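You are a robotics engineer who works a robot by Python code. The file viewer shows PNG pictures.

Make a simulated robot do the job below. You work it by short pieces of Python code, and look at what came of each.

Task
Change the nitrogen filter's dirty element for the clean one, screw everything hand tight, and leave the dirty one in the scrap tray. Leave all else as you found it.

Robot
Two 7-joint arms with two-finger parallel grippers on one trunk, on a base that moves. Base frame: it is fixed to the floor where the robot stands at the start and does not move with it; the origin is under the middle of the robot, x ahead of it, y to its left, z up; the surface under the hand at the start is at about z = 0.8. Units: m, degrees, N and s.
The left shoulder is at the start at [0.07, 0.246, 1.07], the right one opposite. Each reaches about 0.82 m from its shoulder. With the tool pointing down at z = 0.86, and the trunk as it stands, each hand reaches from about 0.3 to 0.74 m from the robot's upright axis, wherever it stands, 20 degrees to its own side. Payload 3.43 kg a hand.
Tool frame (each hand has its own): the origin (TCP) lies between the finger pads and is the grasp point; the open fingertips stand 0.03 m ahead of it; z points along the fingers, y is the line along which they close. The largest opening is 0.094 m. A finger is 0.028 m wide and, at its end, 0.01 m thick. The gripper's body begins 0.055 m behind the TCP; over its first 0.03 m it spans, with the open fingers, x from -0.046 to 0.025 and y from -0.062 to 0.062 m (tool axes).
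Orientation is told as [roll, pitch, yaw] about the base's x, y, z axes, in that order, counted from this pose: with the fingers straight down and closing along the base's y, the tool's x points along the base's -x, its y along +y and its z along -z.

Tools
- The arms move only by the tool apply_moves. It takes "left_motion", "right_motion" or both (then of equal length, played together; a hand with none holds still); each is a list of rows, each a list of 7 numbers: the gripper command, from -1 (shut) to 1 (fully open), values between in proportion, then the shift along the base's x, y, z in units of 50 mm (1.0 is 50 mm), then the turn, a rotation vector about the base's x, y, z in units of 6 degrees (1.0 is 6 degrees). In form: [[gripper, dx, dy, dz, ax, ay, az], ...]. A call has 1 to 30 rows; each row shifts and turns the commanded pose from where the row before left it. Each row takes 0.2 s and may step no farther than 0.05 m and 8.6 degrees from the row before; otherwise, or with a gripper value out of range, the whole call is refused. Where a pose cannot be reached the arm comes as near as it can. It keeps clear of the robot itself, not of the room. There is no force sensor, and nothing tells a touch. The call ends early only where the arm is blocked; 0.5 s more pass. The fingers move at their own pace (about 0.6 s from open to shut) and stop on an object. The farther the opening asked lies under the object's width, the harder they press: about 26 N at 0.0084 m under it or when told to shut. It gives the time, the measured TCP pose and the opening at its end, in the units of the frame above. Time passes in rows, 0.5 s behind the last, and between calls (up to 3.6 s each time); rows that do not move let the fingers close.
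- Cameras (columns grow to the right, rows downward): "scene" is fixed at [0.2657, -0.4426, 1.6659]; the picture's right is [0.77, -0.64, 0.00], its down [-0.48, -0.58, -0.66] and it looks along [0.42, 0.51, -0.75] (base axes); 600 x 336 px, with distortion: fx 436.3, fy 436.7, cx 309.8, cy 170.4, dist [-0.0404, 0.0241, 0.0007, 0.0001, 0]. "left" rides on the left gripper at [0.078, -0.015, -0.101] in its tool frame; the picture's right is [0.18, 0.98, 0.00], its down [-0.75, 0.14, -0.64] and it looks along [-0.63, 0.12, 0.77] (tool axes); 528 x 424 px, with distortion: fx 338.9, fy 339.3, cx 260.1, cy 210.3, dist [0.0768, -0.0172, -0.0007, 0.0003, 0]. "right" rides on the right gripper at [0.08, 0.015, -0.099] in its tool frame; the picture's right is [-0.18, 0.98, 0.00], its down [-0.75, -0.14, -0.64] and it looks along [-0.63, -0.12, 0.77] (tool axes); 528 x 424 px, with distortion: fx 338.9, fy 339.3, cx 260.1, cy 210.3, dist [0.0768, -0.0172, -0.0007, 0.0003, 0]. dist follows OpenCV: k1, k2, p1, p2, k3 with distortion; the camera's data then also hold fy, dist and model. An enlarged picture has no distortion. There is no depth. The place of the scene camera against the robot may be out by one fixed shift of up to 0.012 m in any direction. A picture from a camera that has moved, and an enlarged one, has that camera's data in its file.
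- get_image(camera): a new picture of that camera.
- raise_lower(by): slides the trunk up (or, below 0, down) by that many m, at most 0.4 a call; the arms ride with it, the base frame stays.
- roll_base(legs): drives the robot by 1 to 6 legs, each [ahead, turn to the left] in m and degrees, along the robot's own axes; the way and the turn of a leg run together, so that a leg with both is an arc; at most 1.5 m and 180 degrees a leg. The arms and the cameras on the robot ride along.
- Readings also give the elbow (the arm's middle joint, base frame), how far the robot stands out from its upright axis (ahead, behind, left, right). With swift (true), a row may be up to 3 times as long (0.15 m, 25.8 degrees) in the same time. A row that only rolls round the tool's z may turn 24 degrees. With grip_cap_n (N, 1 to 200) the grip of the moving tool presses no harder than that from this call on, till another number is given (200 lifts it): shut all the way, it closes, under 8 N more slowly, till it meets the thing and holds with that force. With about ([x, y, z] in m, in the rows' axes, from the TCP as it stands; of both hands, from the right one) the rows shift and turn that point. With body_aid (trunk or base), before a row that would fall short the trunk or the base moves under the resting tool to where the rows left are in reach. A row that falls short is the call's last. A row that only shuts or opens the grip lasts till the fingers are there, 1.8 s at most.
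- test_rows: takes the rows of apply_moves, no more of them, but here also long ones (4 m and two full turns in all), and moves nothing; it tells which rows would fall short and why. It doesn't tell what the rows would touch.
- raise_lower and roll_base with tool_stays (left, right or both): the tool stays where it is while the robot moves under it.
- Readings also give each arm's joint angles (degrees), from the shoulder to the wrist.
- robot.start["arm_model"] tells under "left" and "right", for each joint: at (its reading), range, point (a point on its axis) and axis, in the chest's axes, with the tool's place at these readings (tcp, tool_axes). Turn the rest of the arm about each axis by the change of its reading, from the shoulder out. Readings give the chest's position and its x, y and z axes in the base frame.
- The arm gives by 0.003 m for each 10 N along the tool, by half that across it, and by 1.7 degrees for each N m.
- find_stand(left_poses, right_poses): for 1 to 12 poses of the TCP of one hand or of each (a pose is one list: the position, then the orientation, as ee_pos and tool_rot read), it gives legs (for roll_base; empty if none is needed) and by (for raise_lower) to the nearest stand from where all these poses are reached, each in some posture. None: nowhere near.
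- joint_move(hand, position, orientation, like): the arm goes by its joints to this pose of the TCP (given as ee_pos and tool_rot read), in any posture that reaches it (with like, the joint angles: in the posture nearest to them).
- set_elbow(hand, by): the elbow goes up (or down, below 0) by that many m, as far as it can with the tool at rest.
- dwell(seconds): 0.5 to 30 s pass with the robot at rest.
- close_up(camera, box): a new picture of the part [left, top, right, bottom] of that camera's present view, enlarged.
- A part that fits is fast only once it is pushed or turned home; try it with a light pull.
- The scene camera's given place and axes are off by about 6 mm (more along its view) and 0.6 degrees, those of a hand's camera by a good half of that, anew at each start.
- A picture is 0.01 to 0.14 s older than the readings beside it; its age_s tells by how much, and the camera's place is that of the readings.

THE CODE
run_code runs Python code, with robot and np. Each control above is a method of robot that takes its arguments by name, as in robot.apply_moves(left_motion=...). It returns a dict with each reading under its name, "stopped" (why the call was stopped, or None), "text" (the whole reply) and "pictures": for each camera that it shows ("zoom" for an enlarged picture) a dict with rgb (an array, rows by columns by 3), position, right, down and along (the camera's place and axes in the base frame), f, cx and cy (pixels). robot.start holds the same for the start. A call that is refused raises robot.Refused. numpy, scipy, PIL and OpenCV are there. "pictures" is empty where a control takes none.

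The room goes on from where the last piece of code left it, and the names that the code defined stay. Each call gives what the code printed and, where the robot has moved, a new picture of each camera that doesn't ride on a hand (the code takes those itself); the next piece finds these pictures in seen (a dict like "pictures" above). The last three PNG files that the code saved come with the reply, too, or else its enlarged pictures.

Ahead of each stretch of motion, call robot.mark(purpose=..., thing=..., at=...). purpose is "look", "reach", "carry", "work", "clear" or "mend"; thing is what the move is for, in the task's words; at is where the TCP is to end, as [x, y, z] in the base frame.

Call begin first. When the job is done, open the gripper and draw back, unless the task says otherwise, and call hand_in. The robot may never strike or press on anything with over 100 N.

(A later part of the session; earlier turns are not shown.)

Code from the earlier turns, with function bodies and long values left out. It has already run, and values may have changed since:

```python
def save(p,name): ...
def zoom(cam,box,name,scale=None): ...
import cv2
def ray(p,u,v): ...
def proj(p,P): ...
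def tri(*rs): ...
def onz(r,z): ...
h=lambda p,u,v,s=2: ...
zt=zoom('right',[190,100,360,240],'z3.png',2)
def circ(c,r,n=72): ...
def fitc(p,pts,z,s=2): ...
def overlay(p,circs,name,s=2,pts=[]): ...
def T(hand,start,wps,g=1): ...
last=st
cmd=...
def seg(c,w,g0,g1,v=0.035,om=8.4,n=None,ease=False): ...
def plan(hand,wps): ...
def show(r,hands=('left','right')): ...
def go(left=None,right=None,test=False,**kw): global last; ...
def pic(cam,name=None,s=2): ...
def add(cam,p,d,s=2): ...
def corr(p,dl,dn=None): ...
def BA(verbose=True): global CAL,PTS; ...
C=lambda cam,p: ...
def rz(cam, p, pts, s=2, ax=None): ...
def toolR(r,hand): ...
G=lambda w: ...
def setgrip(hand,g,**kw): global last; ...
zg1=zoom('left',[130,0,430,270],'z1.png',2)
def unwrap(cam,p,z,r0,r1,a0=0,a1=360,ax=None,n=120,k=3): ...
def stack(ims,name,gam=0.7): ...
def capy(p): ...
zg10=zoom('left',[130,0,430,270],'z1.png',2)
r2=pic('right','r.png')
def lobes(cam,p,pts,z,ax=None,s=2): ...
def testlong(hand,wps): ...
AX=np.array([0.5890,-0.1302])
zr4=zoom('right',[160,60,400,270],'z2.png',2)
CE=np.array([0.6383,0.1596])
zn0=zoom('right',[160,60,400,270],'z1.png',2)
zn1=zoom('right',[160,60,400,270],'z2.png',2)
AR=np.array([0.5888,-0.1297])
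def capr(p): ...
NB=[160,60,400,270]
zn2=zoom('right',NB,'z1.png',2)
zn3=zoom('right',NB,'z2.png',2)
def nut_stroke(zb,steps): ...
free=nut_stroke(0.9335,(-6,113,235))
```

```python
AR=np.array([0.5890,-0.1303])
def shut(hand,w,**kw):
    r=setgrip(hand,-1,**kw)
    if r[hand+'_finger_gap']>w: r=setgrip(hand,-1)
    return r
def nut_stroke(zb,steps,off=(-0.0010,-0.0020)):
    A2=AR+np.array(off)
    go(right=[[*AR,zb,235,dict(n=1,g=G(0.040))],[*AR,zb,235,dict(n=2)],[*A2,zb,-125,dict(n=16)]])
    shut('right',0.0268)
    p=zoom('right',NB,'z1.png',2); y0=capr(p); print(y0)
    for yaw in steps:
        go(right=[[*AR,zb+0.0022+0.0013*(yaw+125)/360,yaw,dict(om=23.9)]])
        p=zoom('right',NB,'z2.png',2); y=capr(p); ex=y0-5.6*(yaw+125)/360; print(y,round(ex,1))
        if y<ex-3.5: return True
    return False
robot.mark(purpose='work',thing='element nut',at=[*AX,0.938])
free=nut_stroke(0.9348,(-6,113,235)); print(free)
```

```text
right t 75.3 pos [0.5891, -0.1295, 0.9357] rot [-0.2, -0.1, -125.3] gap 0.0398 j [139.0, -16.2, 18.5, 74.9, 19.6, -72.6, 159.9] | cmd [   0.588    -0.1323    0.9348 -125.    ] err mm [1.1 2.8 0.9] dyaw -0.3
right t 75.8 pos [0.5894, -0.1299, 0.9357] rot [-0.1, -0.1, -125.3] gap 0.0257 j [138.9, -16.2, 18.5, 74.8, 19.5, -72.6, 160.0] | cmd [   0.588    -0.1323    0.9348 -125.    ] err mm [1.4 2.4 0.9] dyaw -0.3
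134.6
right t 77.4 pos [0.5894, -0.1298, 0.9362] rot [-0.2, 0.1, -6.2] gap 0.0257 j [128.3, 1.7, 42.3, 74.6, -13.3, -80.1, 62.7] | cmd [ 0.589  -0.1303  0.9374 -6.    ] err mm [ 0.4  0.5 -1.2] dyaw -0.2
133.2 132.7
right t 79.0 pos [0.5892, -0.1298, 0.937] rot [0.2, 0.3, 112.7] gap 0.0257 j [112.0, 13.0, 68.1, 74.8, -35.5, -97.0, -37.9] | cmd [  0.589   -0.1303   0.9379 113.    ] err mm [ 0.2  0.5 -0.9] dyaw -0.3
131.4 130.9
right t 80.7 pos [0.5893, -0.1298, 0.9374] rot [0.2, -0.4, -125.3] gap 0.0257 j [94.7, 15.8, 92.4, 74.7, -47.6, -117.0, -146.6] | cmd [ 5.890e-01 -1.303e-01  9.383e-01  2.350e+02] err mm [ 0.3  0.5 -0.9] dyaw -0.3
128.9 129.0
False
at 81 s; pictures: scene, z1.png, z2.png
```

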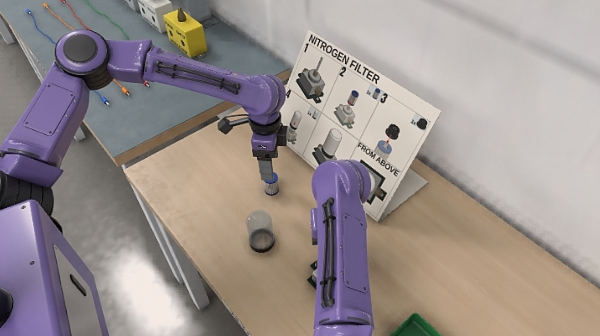

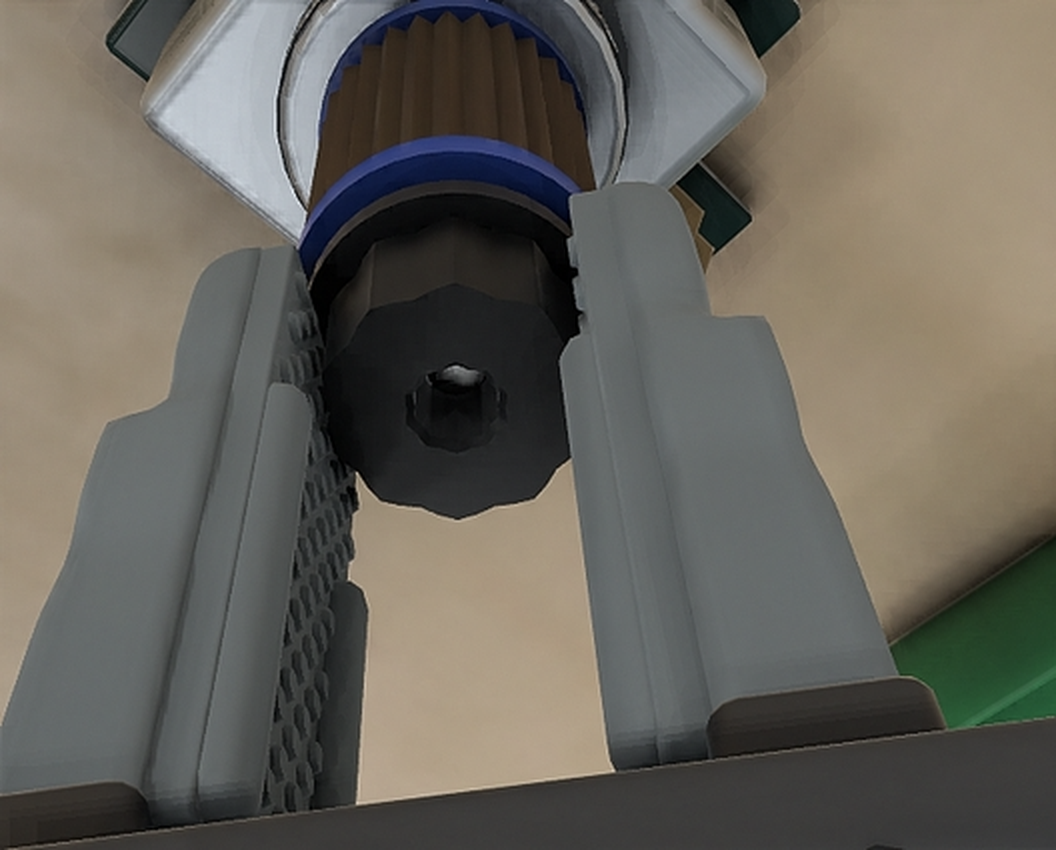

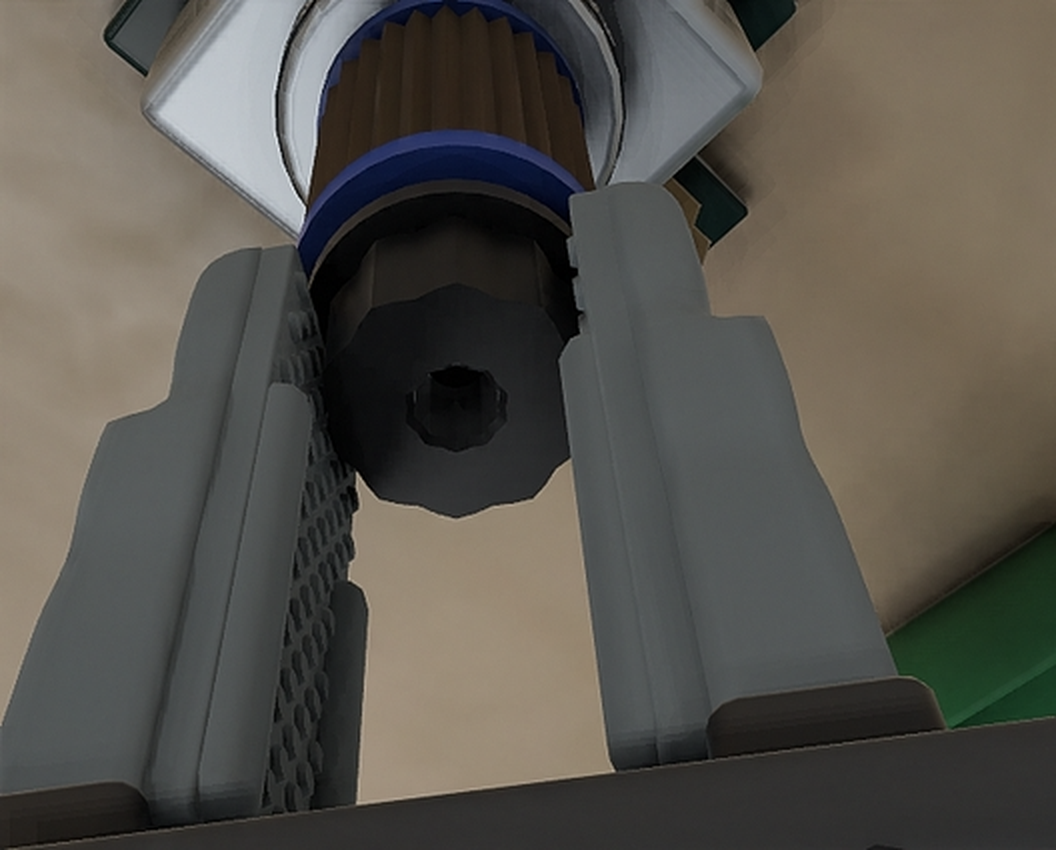

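```python
robot.mark(purpose='work',thing='element nut',at=[*AX,0.940])
def capr(p):
    a=np.asarray(p['rgb']).astype(float); b=(a[...,2]-a[...,0])[:,222:234].mean(1); b=cv2.GaussianBlur(b[:,None],(1,3),0.7)[:,0]
    i0=25; s=b[i0:105]; k=int(np.argmax(s)); lo=s[max(k-22,0):k+1].min(); th=(s[k]+lo)/2
    j=k
    while s[j]>th: j-=1
    return round(float(2*(i0+j+(th-s[j])/(s[j+1]-s[j]))),1)
free=nut_stroke(0.9363,(-54,17,88,159,235)); print(free)
```

```text
right t 85.0 pos [0.5874, -0.1293, 0.9364] rot [0.0, -0.2, -125.4] gap 0.0397 j [138.9, -15.1, 19.9, 75.1, 17.5, -72.7, 161.3] | cmd [   0.588    -0.1323    0.9363 -125.    ] err mm [-0.6  3.   0.1] dyaw -0.4
right t 85.6 pos [0.5878, -0.1304, 0.9371] rot [0.3, -0.2, -125.5] gap 0.0258 j [138.9, -15.2, 19.8, 75.0, 17.4, -72.6, 161.4] | cmd [   0.588    -0.1323    0.9363 -125.    ] err mm [-0.2  1.9  0.8] dyaw -0.5
127.7
right t 86.8 pos [0.5882, -0.1303, 0.9373] rot [-0.1, -0.4, -54.4] gap 0.0258 j [133.6, -4.9, 32.6, 74.8, -1.6, -75.5, 102.5] | cmd [  0.589   -0.1303   0.9388 -54.    ] err mm [-0.8  0.  -1.5] dyaw -0.4
126.5 126.6
right t 88.0 pos [0.5892, -0.1303, 0.9375] rot [-0.2, 0.2, 16.5] gap 0.0258 j [125.3, 4.7, 47.6, 74.5, -18.7, -83.3, 44.3] | cmd [ 0.589  -0.1303  0.939  17.    ] err mm [ 0.2  0.  -1.5] dyaw -0.5
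126.1 125.5
right t 89.1 pos [0.5888, -0.1301, 0.9378] rot [-0.2, 0.3, 87.6] gap 0.0259 j [115.8, 11.4, 62.7, 74.8, -31.7, -93.2, -16.0] | cmd [ 0.589  -0.1303  0.9393 88.    ] err mm [-0.2  0.2 -1.5] dyaw -0.4
125.0 124.4
right t 90.3 pos [0.5887, -0.1301, 0.9371] rot [0.3, 0.2, 158.7] gap 0.0259 j [104.8, 15.1, 78.5, 74.9, -41.4, -105.1, -77.9] | cmd [ 5.890e-01 -1.303e-01  9.395e-01  1.590e+02] err mm [-0.3  0.2 -2.4] dyaw -0.3
123.9 123.3
right t 91.9 pos [0.5889, -0.1304, 0.9374] rot [0.2, -0.5, -125.2] gap 0.0259 j [95.1, 15.8, 92.4, 74.7, -47.2, -117.3, -146.4] | cmd [ 5.890e-01 -1.303e-01  9.398e-01  2.350e+02] err mm [-0.1 -0.1 -2.4] dyaw -0.2
121.7 122.1
False
at 92 s; pictures: scene, z1.png, z2.png
```

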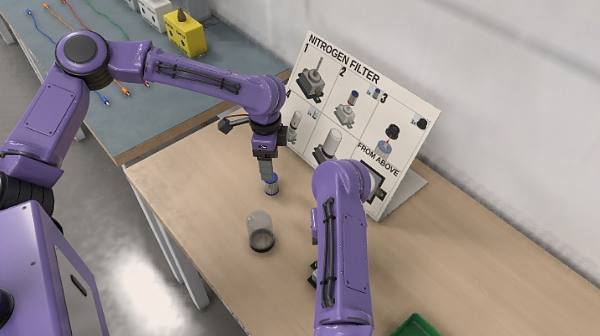

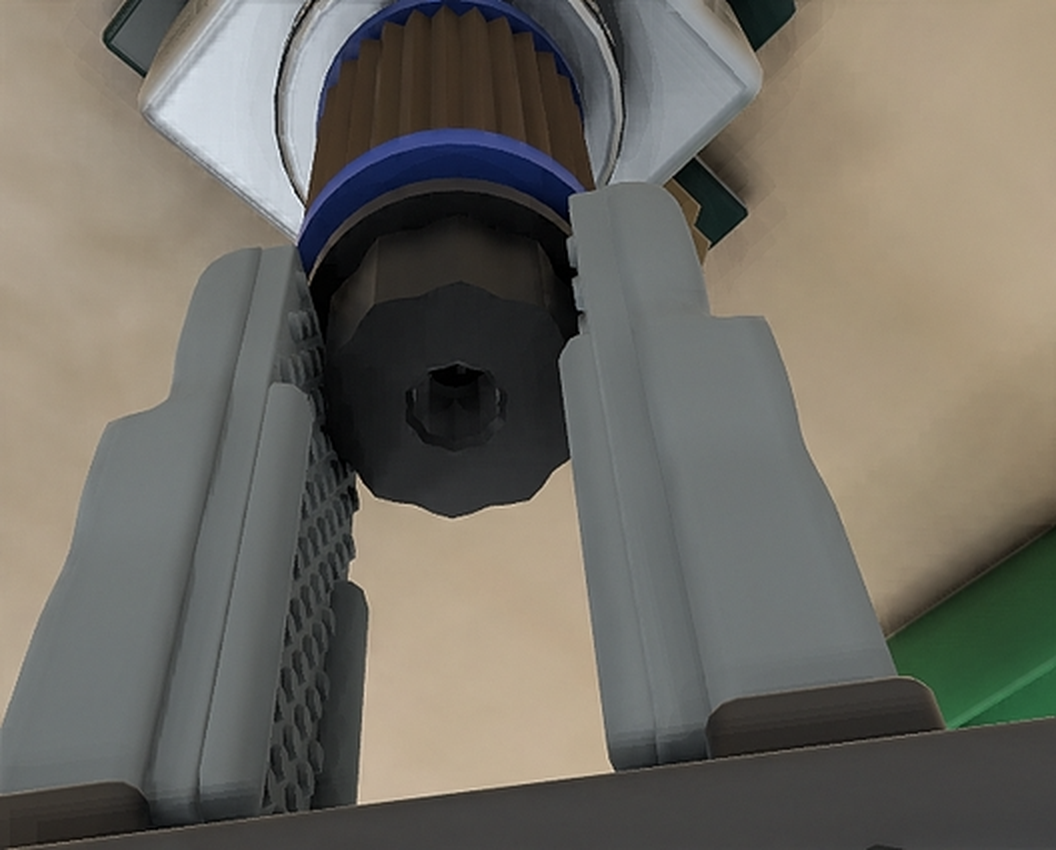

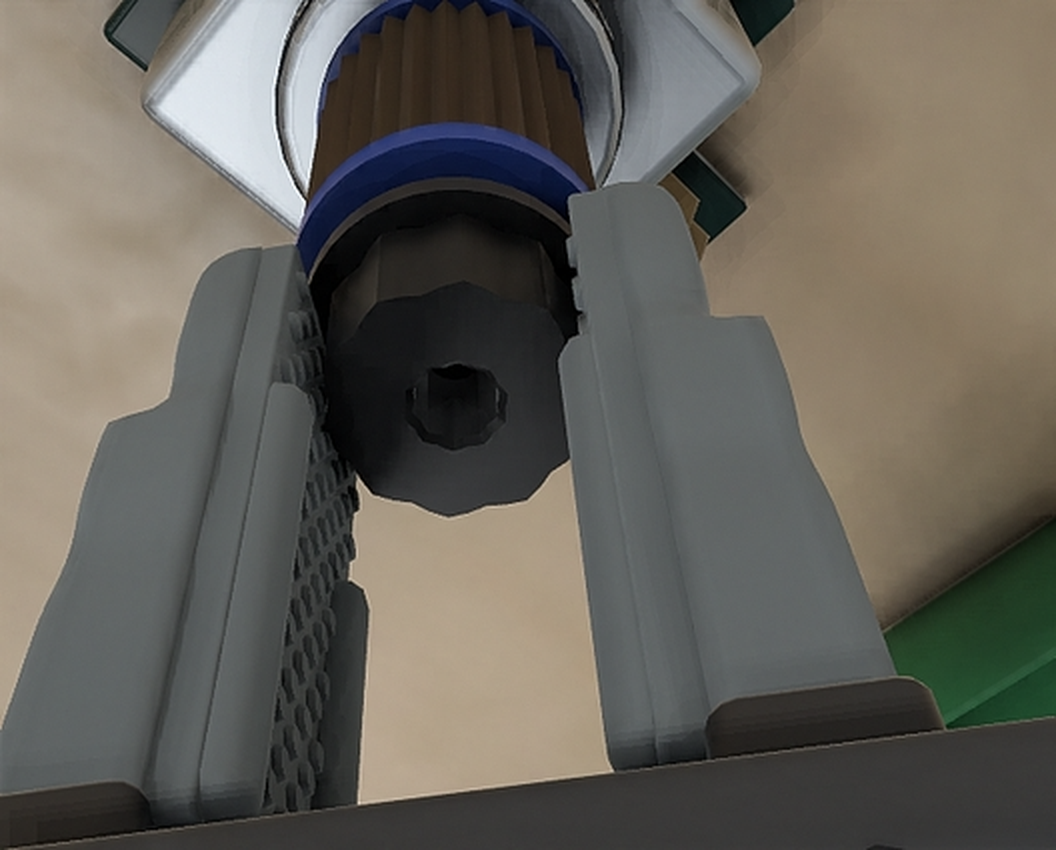

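```python
robot.mark(purpose='work',thing='element nut',at=[*AX,0.941])
free=nut_stroke(0.9374,(-78,-7,64,135,235)); print(free)
```

```text
right t 96.3 pos [0.5861, -0.1291, 0.939] rot [0.0, 0.1, -125.4] gap 0.0396 j [139.2, -15.1, 19.9, 75.4, 17.8, -72.5, 161.0] | cmd [   0.588    -0.1323    0.9374 -125.    ] err mm [-1.9  3.2  1.6] dyaw -0.4
right t 96.9 pos [0.5882, -0.1316, 0.9381] rot [0.3, 0.1, -125.5] gap 0.0258 j [139.2, -15.2, 19.7, 75.2, 17.7, -72.5, 161.1] | cmd [   0.588    -0.1323    0.9374 -125.    ] err mm [0.2 0.7 0.7] dyaw -0.5
121.2
right t 97.9 pos [0.5885, -0.1301, 0.9403] rot [-0.2, -0.6, -78.7] gap 0.0258 j [135.5, -8.1, 28.7, 74.3, 4.4, -75.1, 123.3] | cmd [  0.589   -0.1303   0.9398 -78.    ] err mm [-0.5  0.2  0.5] dyaw -0.7
117.1 120.5
right t 99.1 pos [0.5885, -0.1296, 0.9405] rot [-0.5, -0.1, -7.6] gap 0.0255 j [128.7, 1.5, 42.4, 74.4, -12.9, -80.8, 64.5] | cmd [ 0.589  -0.1303  0.94   -7.    ] err mm [-0.5  0.7  0.5] dyaw -0.6
118.8 119.4
right t 100.2 pos [0.5893, -0.1284, 0.9406] rot [-0.2, 0.1, 63.8] gap 0.0255 j [118.8, 10.2, 59.1, 74.9, -28.5, -90.7, 5.4] | cmd [ 0.589  -0.1303  0.9403 64.    ] err mm [0.3 1.9 0.3] dyaw -0.2
109.3 118.3
True
at 100 s; pictures: scene, z1.png, z2.png
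```

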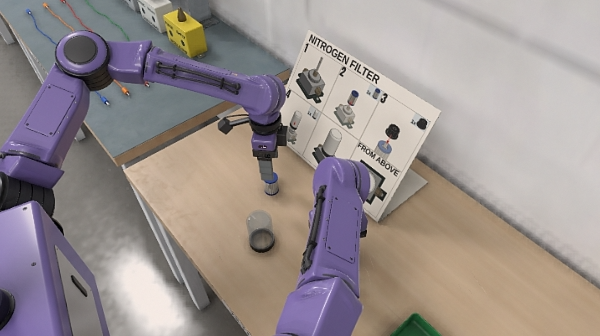

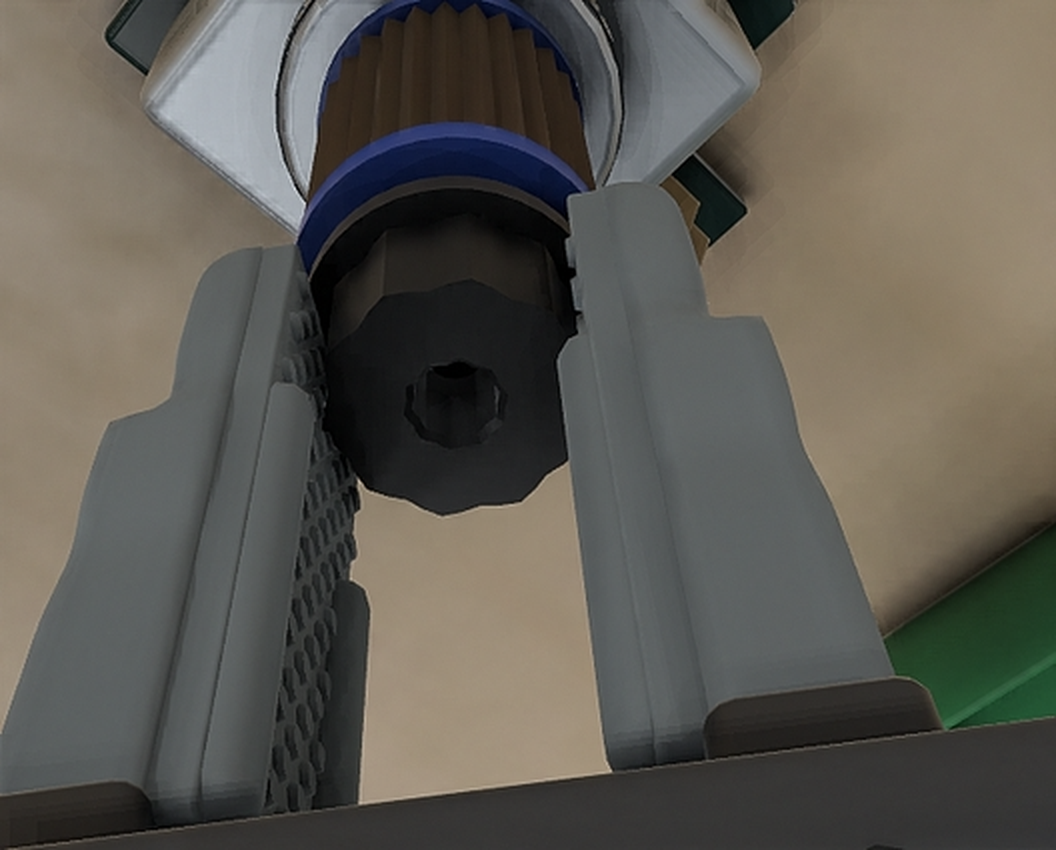

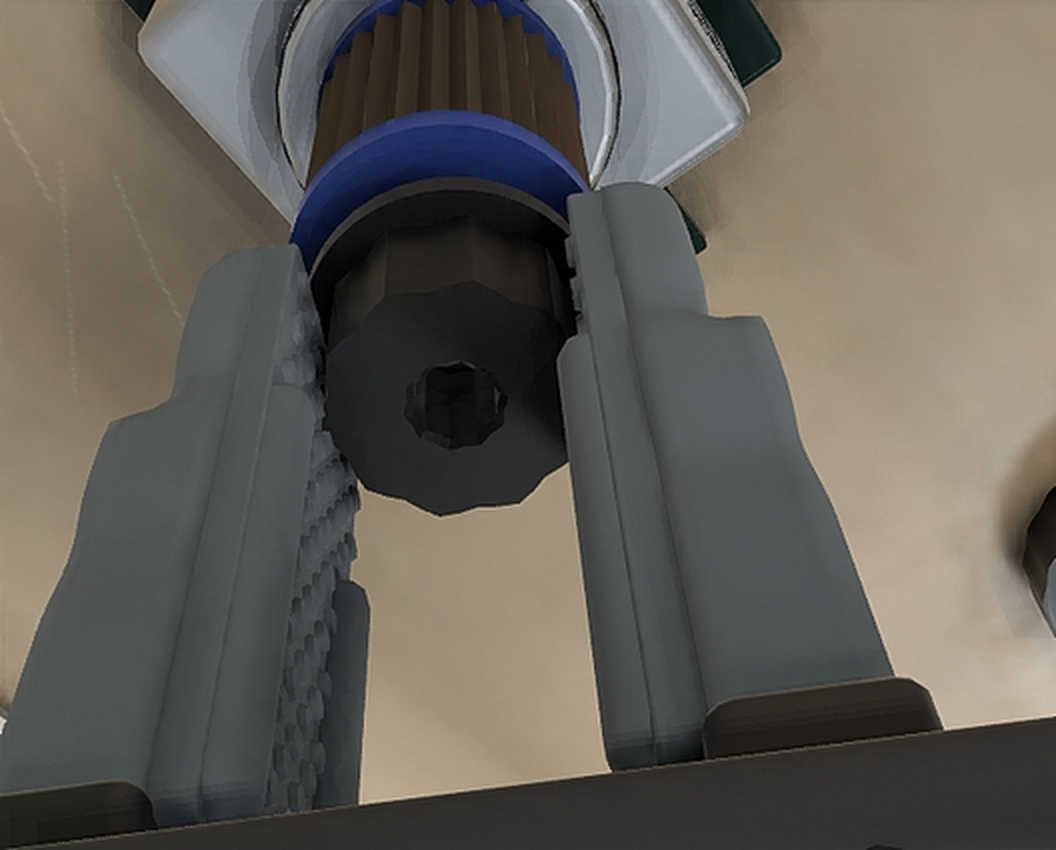

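```python
NT=np.array([0.475,-0.235])
robot.mark(purpose='carry',thing='element nut',at=[*NT,0.831])
W=[[*AR,0.962,64,dict(n=2)],[0.575,-0.143,0.970,58,dict(n=1)],[0.49,-0.222,0.915,30,dict(n=4)],[*NT,0.87,20,dict(n=2)],[*NT,0.84,20,dict(n=2)],[*NT,0.8335,20,dict(n=2)]]
go(right=W,test=True)
```

```text
13 every row is in reach
at 100 s; pictures: scene
```

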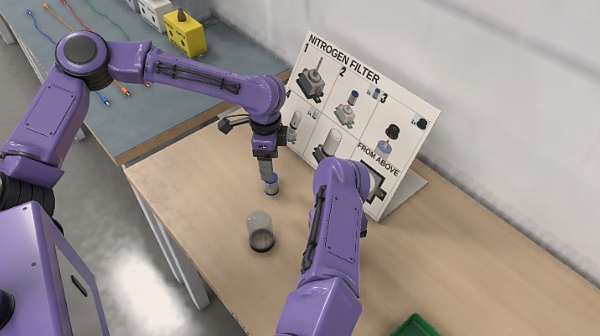

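```python
go(right=W[:-1]+[[*NT,0.8305,20,dict(n=3)]])
zn5=zoom('right',NB,'z1.png',2); zs7=zoom('scene',[200,200,440,336],'z2.png',2)
```

```text
right t 103.4 pos [0.4751, -0.232, 0.8331] rot [-0.1, 0.0, 20.0] gap 0.0255 j [128.7, 27.7, 37.4, 111.4, -47.2, -60.9, 44.4] | cmd [ 0.475  -0.235   0.8305 20.    ] err mm [0.1 3.  2.6] dyaw 0.0
at 103 s; pictures: scene, z1.png, z2.png
```

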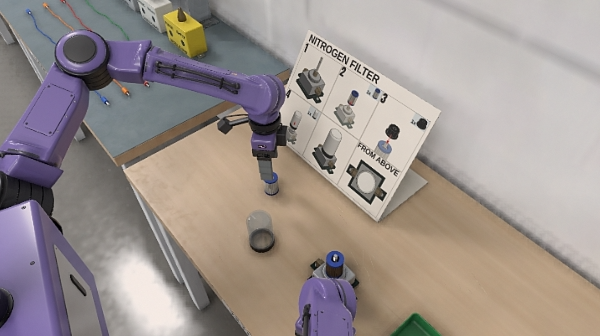

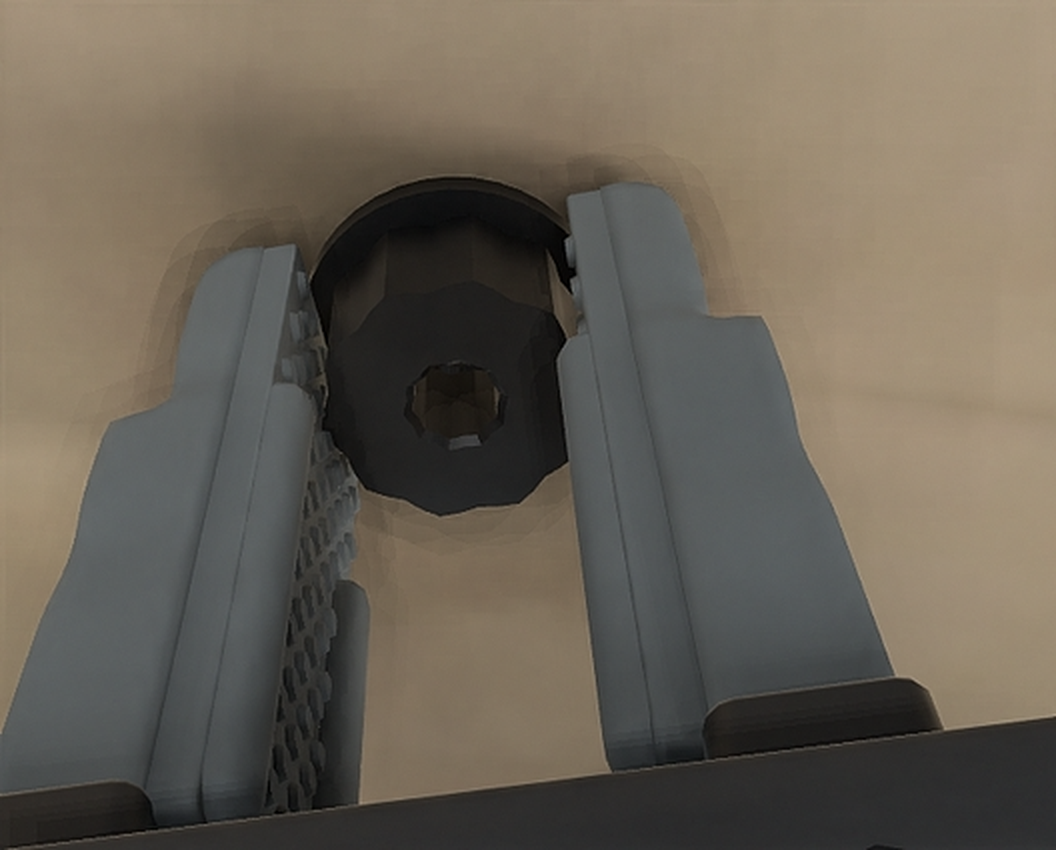

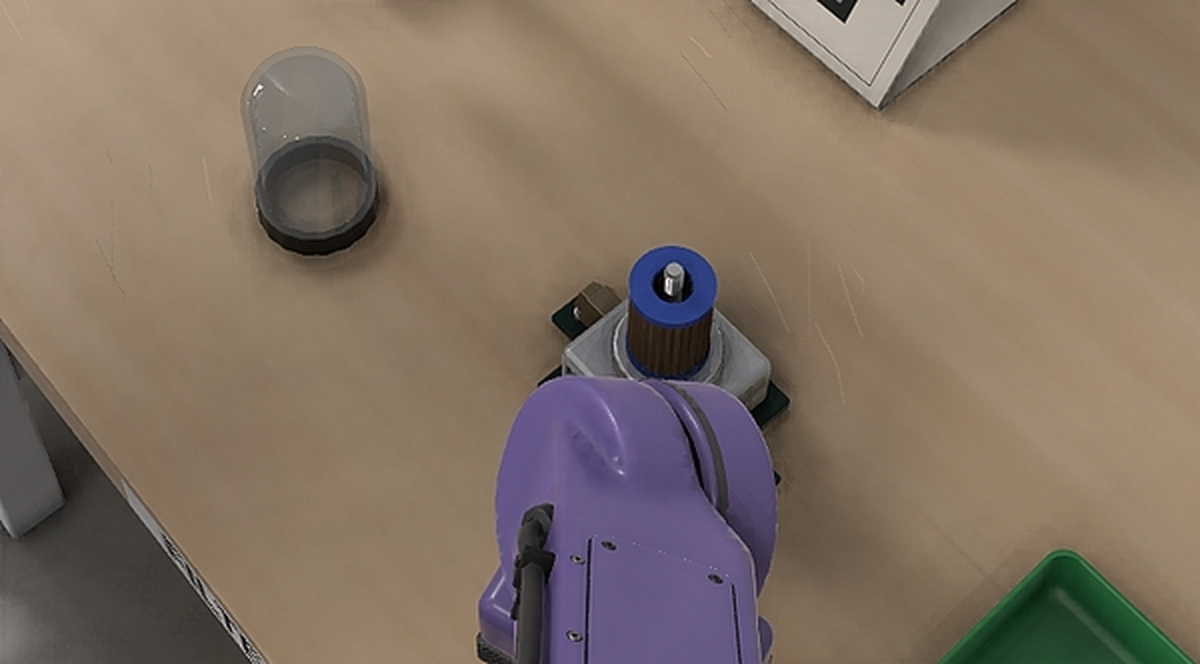

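```python
robot.mark(purpose='clear',thing='element nut',at=[0.475,-0.234,0.87])
go(right=[[0.475,-0.234,0.8322,20,dict(n=1,g=G(0.042))],[0.475,-0.234,0.8322,20,dict(n=2)],[0.475,-0.234,0.875,20,dict(n=2,g=G(0.056))]])
zn6=zoom('right',[160,20,400,230],'z1.png',2)
robot.mark(purpose='reach',thing='dirty element',at=[*AX,0.892])
go(right=[[0.50,-0.21,0.925,27,dict(n=2)],[0.565,-0.152,0.958,38,dict(n=3)],[*AR,0.945,40,dict(n=1)],[*AR,0.925,40,dict(n=2)]])
zd0=zoom('right',[160,20,400,270],'z2.png',2)
```

```text
right t 105.0 pos [0.4733, -0.2314, 0.8763] rot [-0.1, -0.1, 20.0] gap 0.0564 j [133.8, 29.7, 39.4, 112.2, -41.3, -67.1, 44.4] | cmd [ 0.475 -0.234  0.875 20.   ] err mm [-1.7  2.6  1.3] dyaw 0.0
right t 107.2 pos [0.5885, -0.1273, 0.9265] rot [0.1, 0.0, 39.8] gap 0.0564 j [120.7, 7.8, 53.5, 75.2, -25.7, -85.2, 25.3] | cmd [ 0.589  -0.1303  0.925  40.    ] err mm [-0.5  3.   1.5] dyaw -0.2
at 107 s; pictures: scene, z1.png, z2.png
```

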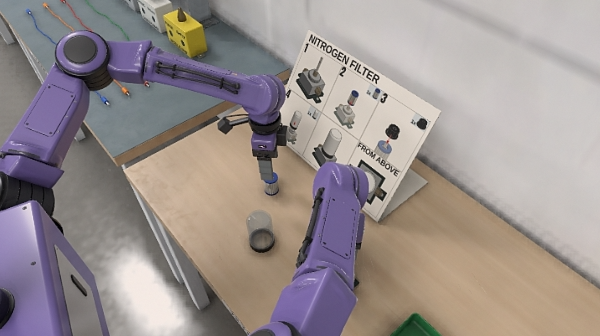

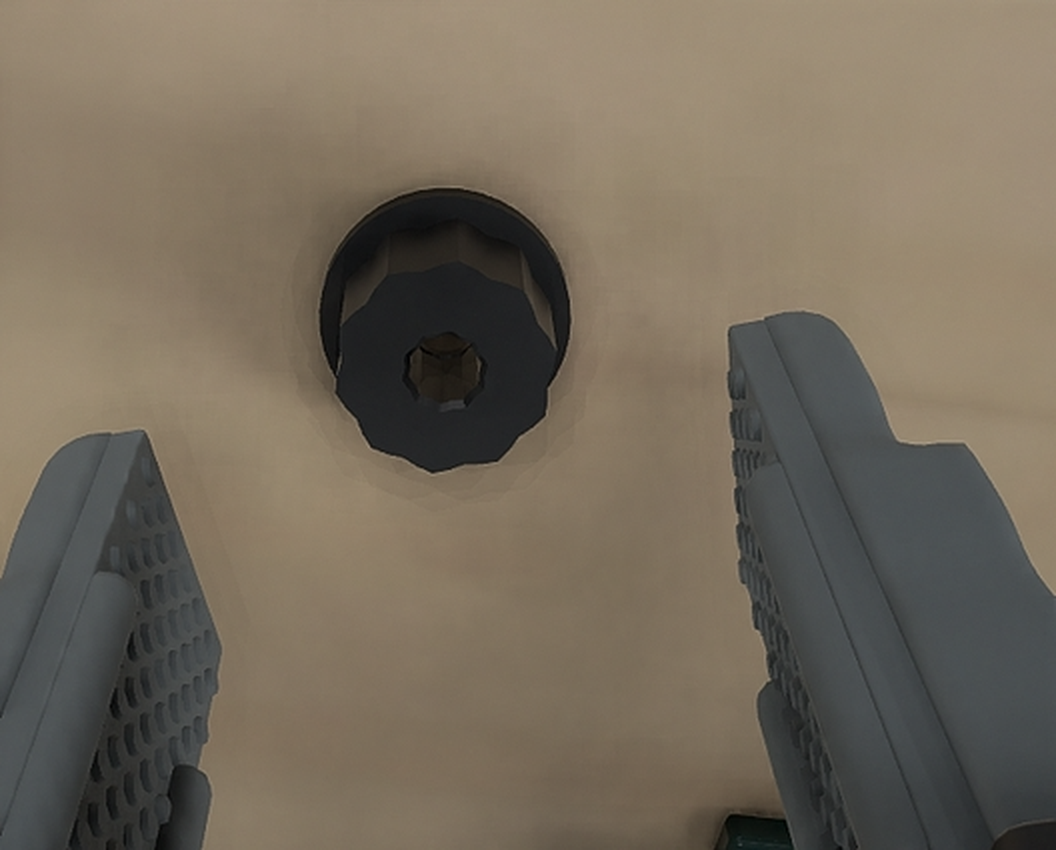

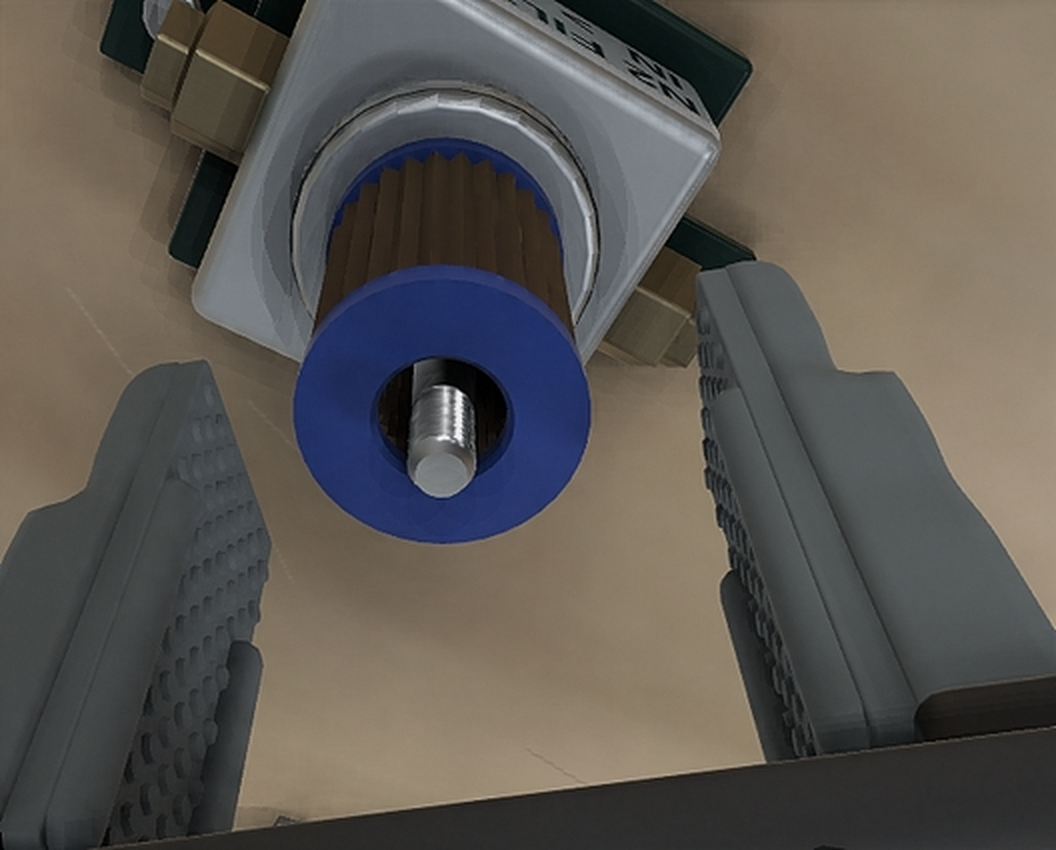

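```python
cmd['right'][:3]+=np.array([-0.0007,0.0029,0.0013])
AR=np.array([0.5891,-0.1301])
go(right=[[*AR,0.892,40,dict(n=3,g=G(0.050))]])
setgrip('right',-1,grip_cap_n=18)
zd1=zoom('right',[130,20,430,290],'z1.png',2)
robot.mark(purpose='work',thing='dirty element',at=[*AX,0.90])
go(right=[[*AR,0.900,40,dict(n=4)]])
zd2=zoom('right',[130,20,430,290],'z2.png',2)
```

```text
right t 108.3 pos [0.5895, -0.1309, 0.8909] rot [0.2, 0.0, 39.8] gap 0.05 j [118.0, 7.4, 51.5, 75.9, -28.8, -80.5, 24.0] | cmd [ 0.5891 -0.1301  0.892  40.    ] err mm [ 0.4 -0.8 -1.1] dyaw -0.2
right t 109.5 pos [0.5899, -0.13, 0.8927] rot [0.2, 0.0, 39.8] gap 0.0349 j [118.0, 7.3, 51.6, 75.7, -28.6, -80.7, 23.9] | cmd [ 0.5891 -0.1301  0.892  40.    ] err mm [0.8 0.1 0.7] dyaw -0.2
right t 110.7 pos [0.5881, -0.1299, 0.8988] rot [0.2, 0.0, 39.8] gap 0.0349 j [118.8, 7.5, 51.7, 75.8, -27.8, -81.4, 24.0] | cmd [ 0.5891 -0.1301  0.9    40.    ] err mm [-1.   0.2 -1.2] dyaw -0.2
at 111 s; pictures: scene, z1.png, z2.png
```

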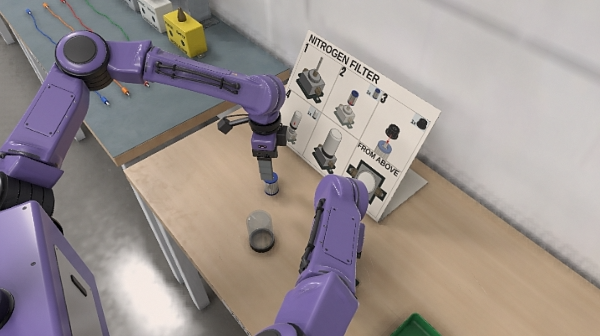

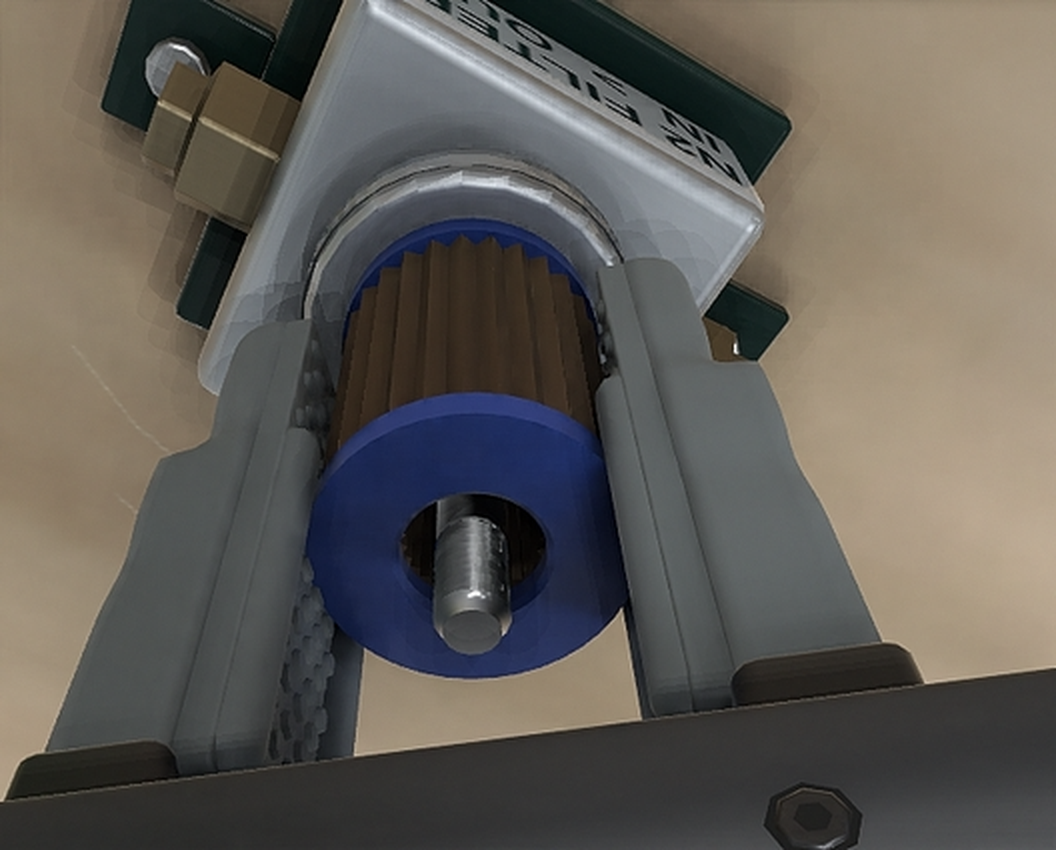

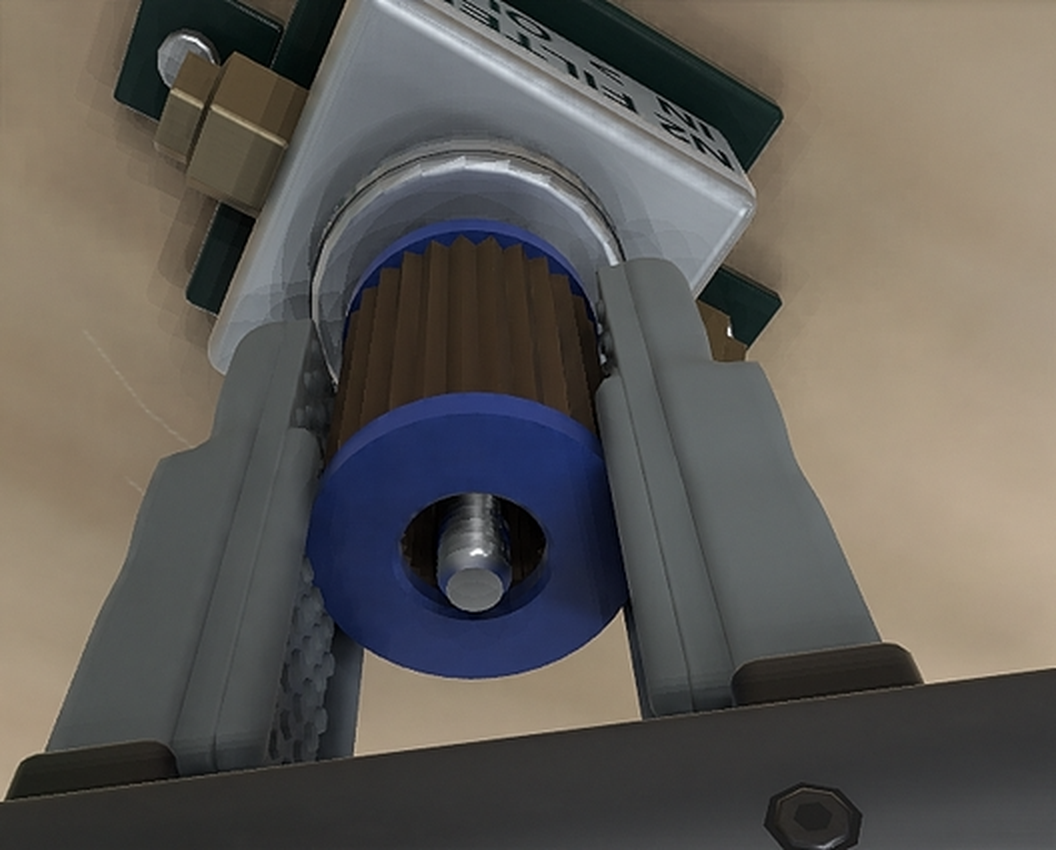

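```python
q0=C('right',zt); q2=C('right',r2)
print('rim corners',tri(h(q0,935,197),h(q2,562,205)),tri(h(q0,112,345),h(q2,574,455)),tri(h(q0,262,778),h(q2,775,444)))
for z in (0.82,0.825): print([onz(h(q0,*p),z) for p in [(100,345),(945,185),(970,675),(255,790)]])
print('bottom outside',[onz(h(q0,*p),0.7965) for p in [(125,255),(905,113)]])
print('nut',onz(h(C('right',zn6),446,371),0.8135), onz(h(C('right',zn5),456,405),0.8135))
```

```text
rim corners (array([ 0.5421, -0.2968,  0.8353]), [0.0006, 0.0006]) (array([ 0.5455, -0.4497,  0.833 ]), [0.0004, 0.0004]) (array([ 0.6608, -0.449 ,  0.832 ]), [0.0008, 0.0008])
[array([ 0.5519, -0.4554,  0.82  ]), array([ 0.5479, -0.292 ,  0.82  ]), array([ 0.6695, -0.29  ,  0.82  ]), array([ 0.674 , -0.4544,  0.82  ])]
[array([ 0.5491, -0.454 ,  0.825 ]), array([ 0.5452, -0.2929,  0.825 ]), array([ 0.665 , -0.2908,  0.825 ]), array([ 0.6694, -0.4529,  0.825 ])]
bottom outside [array([ 0.5458, -0.4513,  0.7965]), array([ 0.5441, -0.2951,  0.7965])]
nut [ 0.4737 -0.2309  0.8135] [ 0.4729 -0.2315  0.8135]
at 111 s; pictures: none, as the robot has not moved
```

```python
TR=np.array([0.603,-0.372])
robot.mark(purpose='carry',thing='dirty element',at=[*TR,0.845])
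Rw=[[*AR,0.955,40,dict(n=4)],[*AR,0.974,40,dict(n=1)],[0.590,-0.16,0.978,45,dict(n=1)],[0.601,-0.345,0.93,68,dict(n=5)],[*TR,0.895,70,dict(n=2)],[*TR,0.855,70,dict(n=2)],[*TR,0.844,70,dict(n=3)]]
Lw=[[*cmd['left'][:3],-45,dict(n=11)],[*CE,0.88,-45,dict(n=2,g=G(0.054))],[*CE,0.842,-45,dict(n=4,g=G(0.050))]]
rows=plan('right',Rw)[0]; t=robot.test_rows(right_motion=[[float(x) for x in r] for r in rows])['text']; print(t)
if 'every row' in t:
    go(left=Lw,right=Rw)
    zoom('right',[60,0,480,330],'z1.png',2); ze3=zoom('left',[130,20,430,290],'z2.png',2); zrod=zoom('scene',[295,235,375,305],'z3.png',2)
```

```text
every row is in reach
left t 114.6 pos [0.6372, 0.1596, 0.8433] rot [0.1, 0.0, -45.1] gap 0.0507 j [117.6, 42.5, 46.0, 91.0, -46.5, -78.8, 23.8] | cmd [  0.6383   0.1596   0.842  -45.    ] err mm [-1.1  0.   1.3] dyaw -0.1
right t 114.6 pos [0.6034, -0.3722, 0.846] rot [0.2, 0.1, 69.8] gap 0.0349 j [107.5, 35.0, 55.0, 71.6, -42.8, -85.9, -26.5] | cmd [ 0.603 -0.372  0.844 70.   ] err mm [ 0.4 -0.2  2. ] dyaw -0.2
at 115 s; pictures: scene, z1.png, z2.png, z3.png
```

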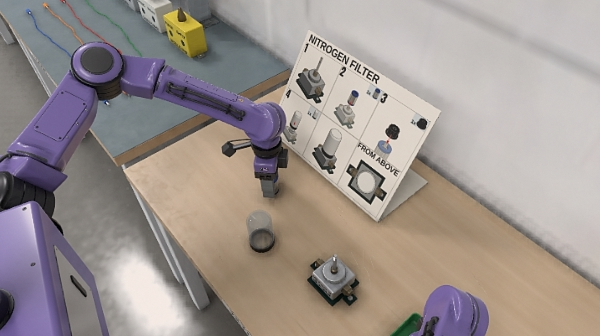

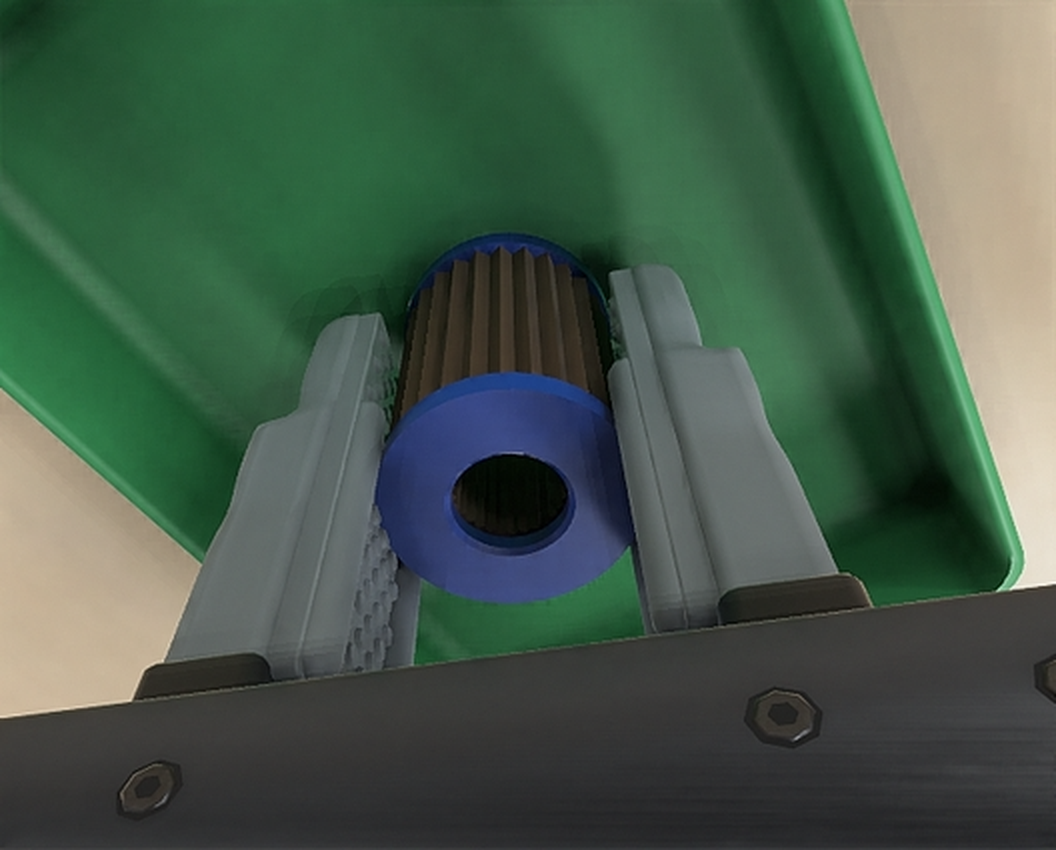

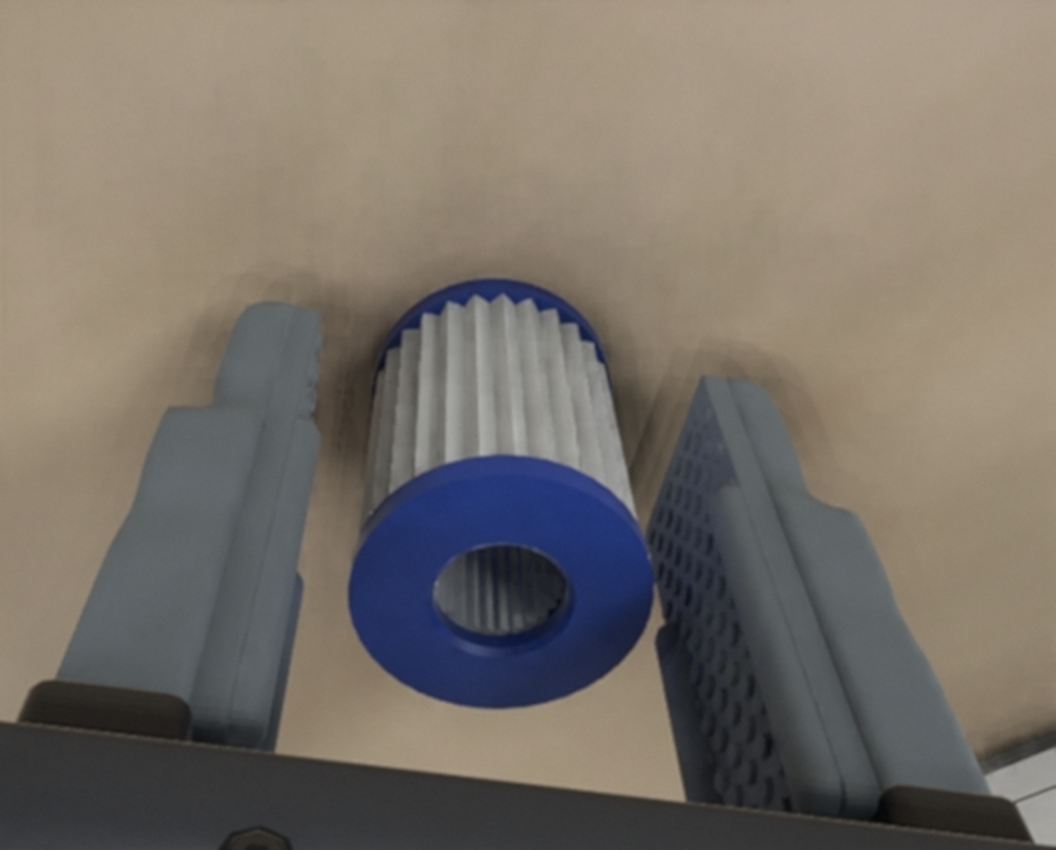

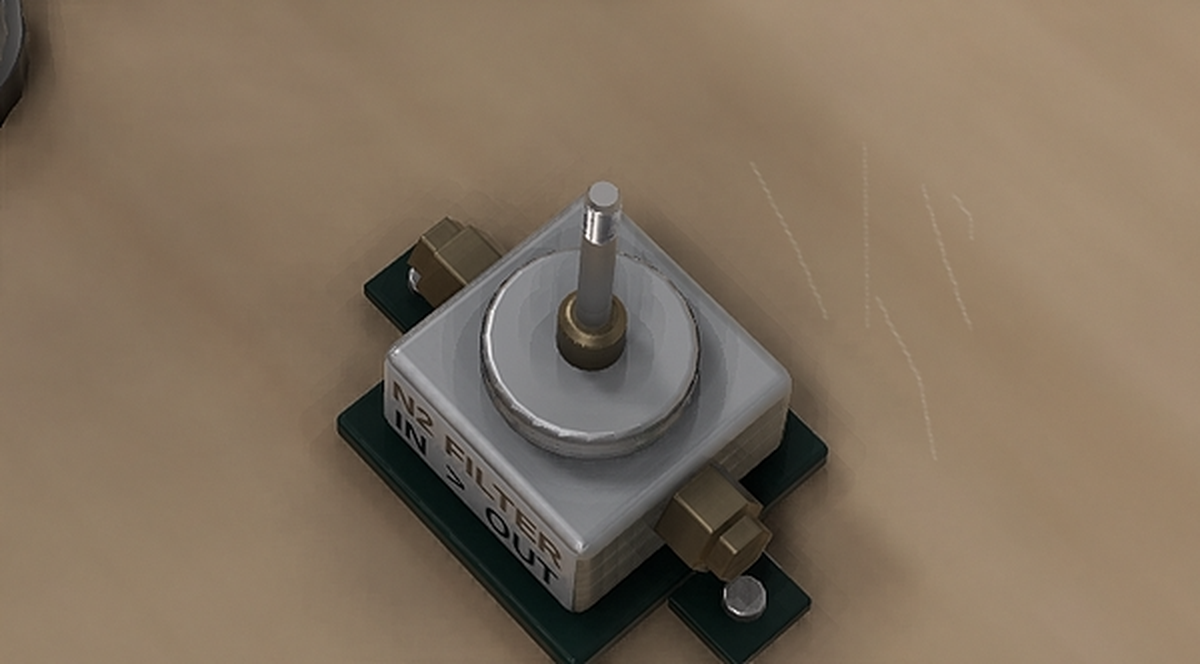

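```python
def intool(hand,p,r=None):
    r=r or last
    Rt=toolR(r,hand); Pt=np.array(r[hand+'_ee_pos']); q=C(hand,p); q=dict(q)
    q['position']=Rt.T@(q['position']-Pt)
    for k in ('right','down','along'): q[k]=Rt.T@q[k]
    return q
qt=intool('left',ze3)
topc=[(349,592),(385,512),(440,479),(505,469),(570,482),(625,525),(653,590),(610,675),(500,708),(390,672)]
botc=[(385,345),(430,297),(495,278),(560,297),(603,345)]
for z in (-0.004,-0.005,-0.006): print(z,fitc(qt,topc,z)[:2])
for z in (0.045,0.046,0.047): print(z,fitc(qt,botc,z)[:2])
# reference: the bowl's axis in the same camera while it turned on its thread
for p,nm in ((zg1,'g1'),(zg10,'g10')):
    qq=dict(qt); qq.update(f=p['f'],cx=p['cx'],cy=p['cy'])
print(rz('scene',zrod,[(556,335),(570,362),(592,370),(615,361),(628,335)]))
```

```text
-0.004 (array([-0.0012,  0.0022]), np.float64(0.018))
-0.005 (array([-0.0004,  0.002 ]), np.float64(0.0178))
-0.006 (array([0.0005, 0.0018]), np.float64(0.0176))
0.045 (array([-0.0008,  0.0024]), np.float64(0.0176))
0.046 (array([-0.0015,  0.0025]), np.float64(0.0178))
0.047 (array([-0.0021,  0.0027]), np.float64(0.018))
(array([0.0079, 0.8475]), np.float64(0.0004))
at 115 s; pictures: none, as the robot has not moved
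```

```python
robot.mark(purpose='reach',thing='clean element',at=[0.639,0.160,0.843])
CE2=CE+np.array([0.002,0.0004])
go(left=[[*CE2,0.842,-45,dict(n=1,g=G(0.044))]],right=[[*TR,0.8455,70,dict(n=1,g=G(0.056))]])
shut('left',0.036,grip_cap_n=18)
ze4=zoom('left',[130,20,430,290],'z2.png',2)
qt=intool('left',ze4)
```

```text
left t 115.5 pos [0.6404, 0.1601, 0.8415] rot [0.1, 0.1, -45.1] gap 0.0438 j [117.3, 42.2, 46.0, 90.3, -46.3, -78.8, 23.5] | cmd [  0.6403   0.16     0.842  -45.    ] err mm [ 0.1  0.1 -0.5] dyaw -0.1
right t 115.5 pos [0.6033, -0.3725, 0.8442] rot [0.2, 0.1, 69.8] gap 0.0558 j [107.5, 35.1, 54.9, 71.7, -42.9, -85.8, -26.4] | cmd [ 0.603  -0.372   0.8455 70.    ] err mm [ 0.3 -0.5 -1.3] dyaw -0.2
left t 116.7 pos [0.6406, 0.16, 0.8413] rot [0.1, 0.1, -45.1] gap 0.0341 j [117.3, 42.2, 46.1, 90.2, -46.3, -78.8, 23.4] | cmd [  0.6403   0.16     0.842  -45.    ] err mm [ 0.3  0.  -0.7] dyaw -0.1
at 117 s; pictures: scene, z2.png
```

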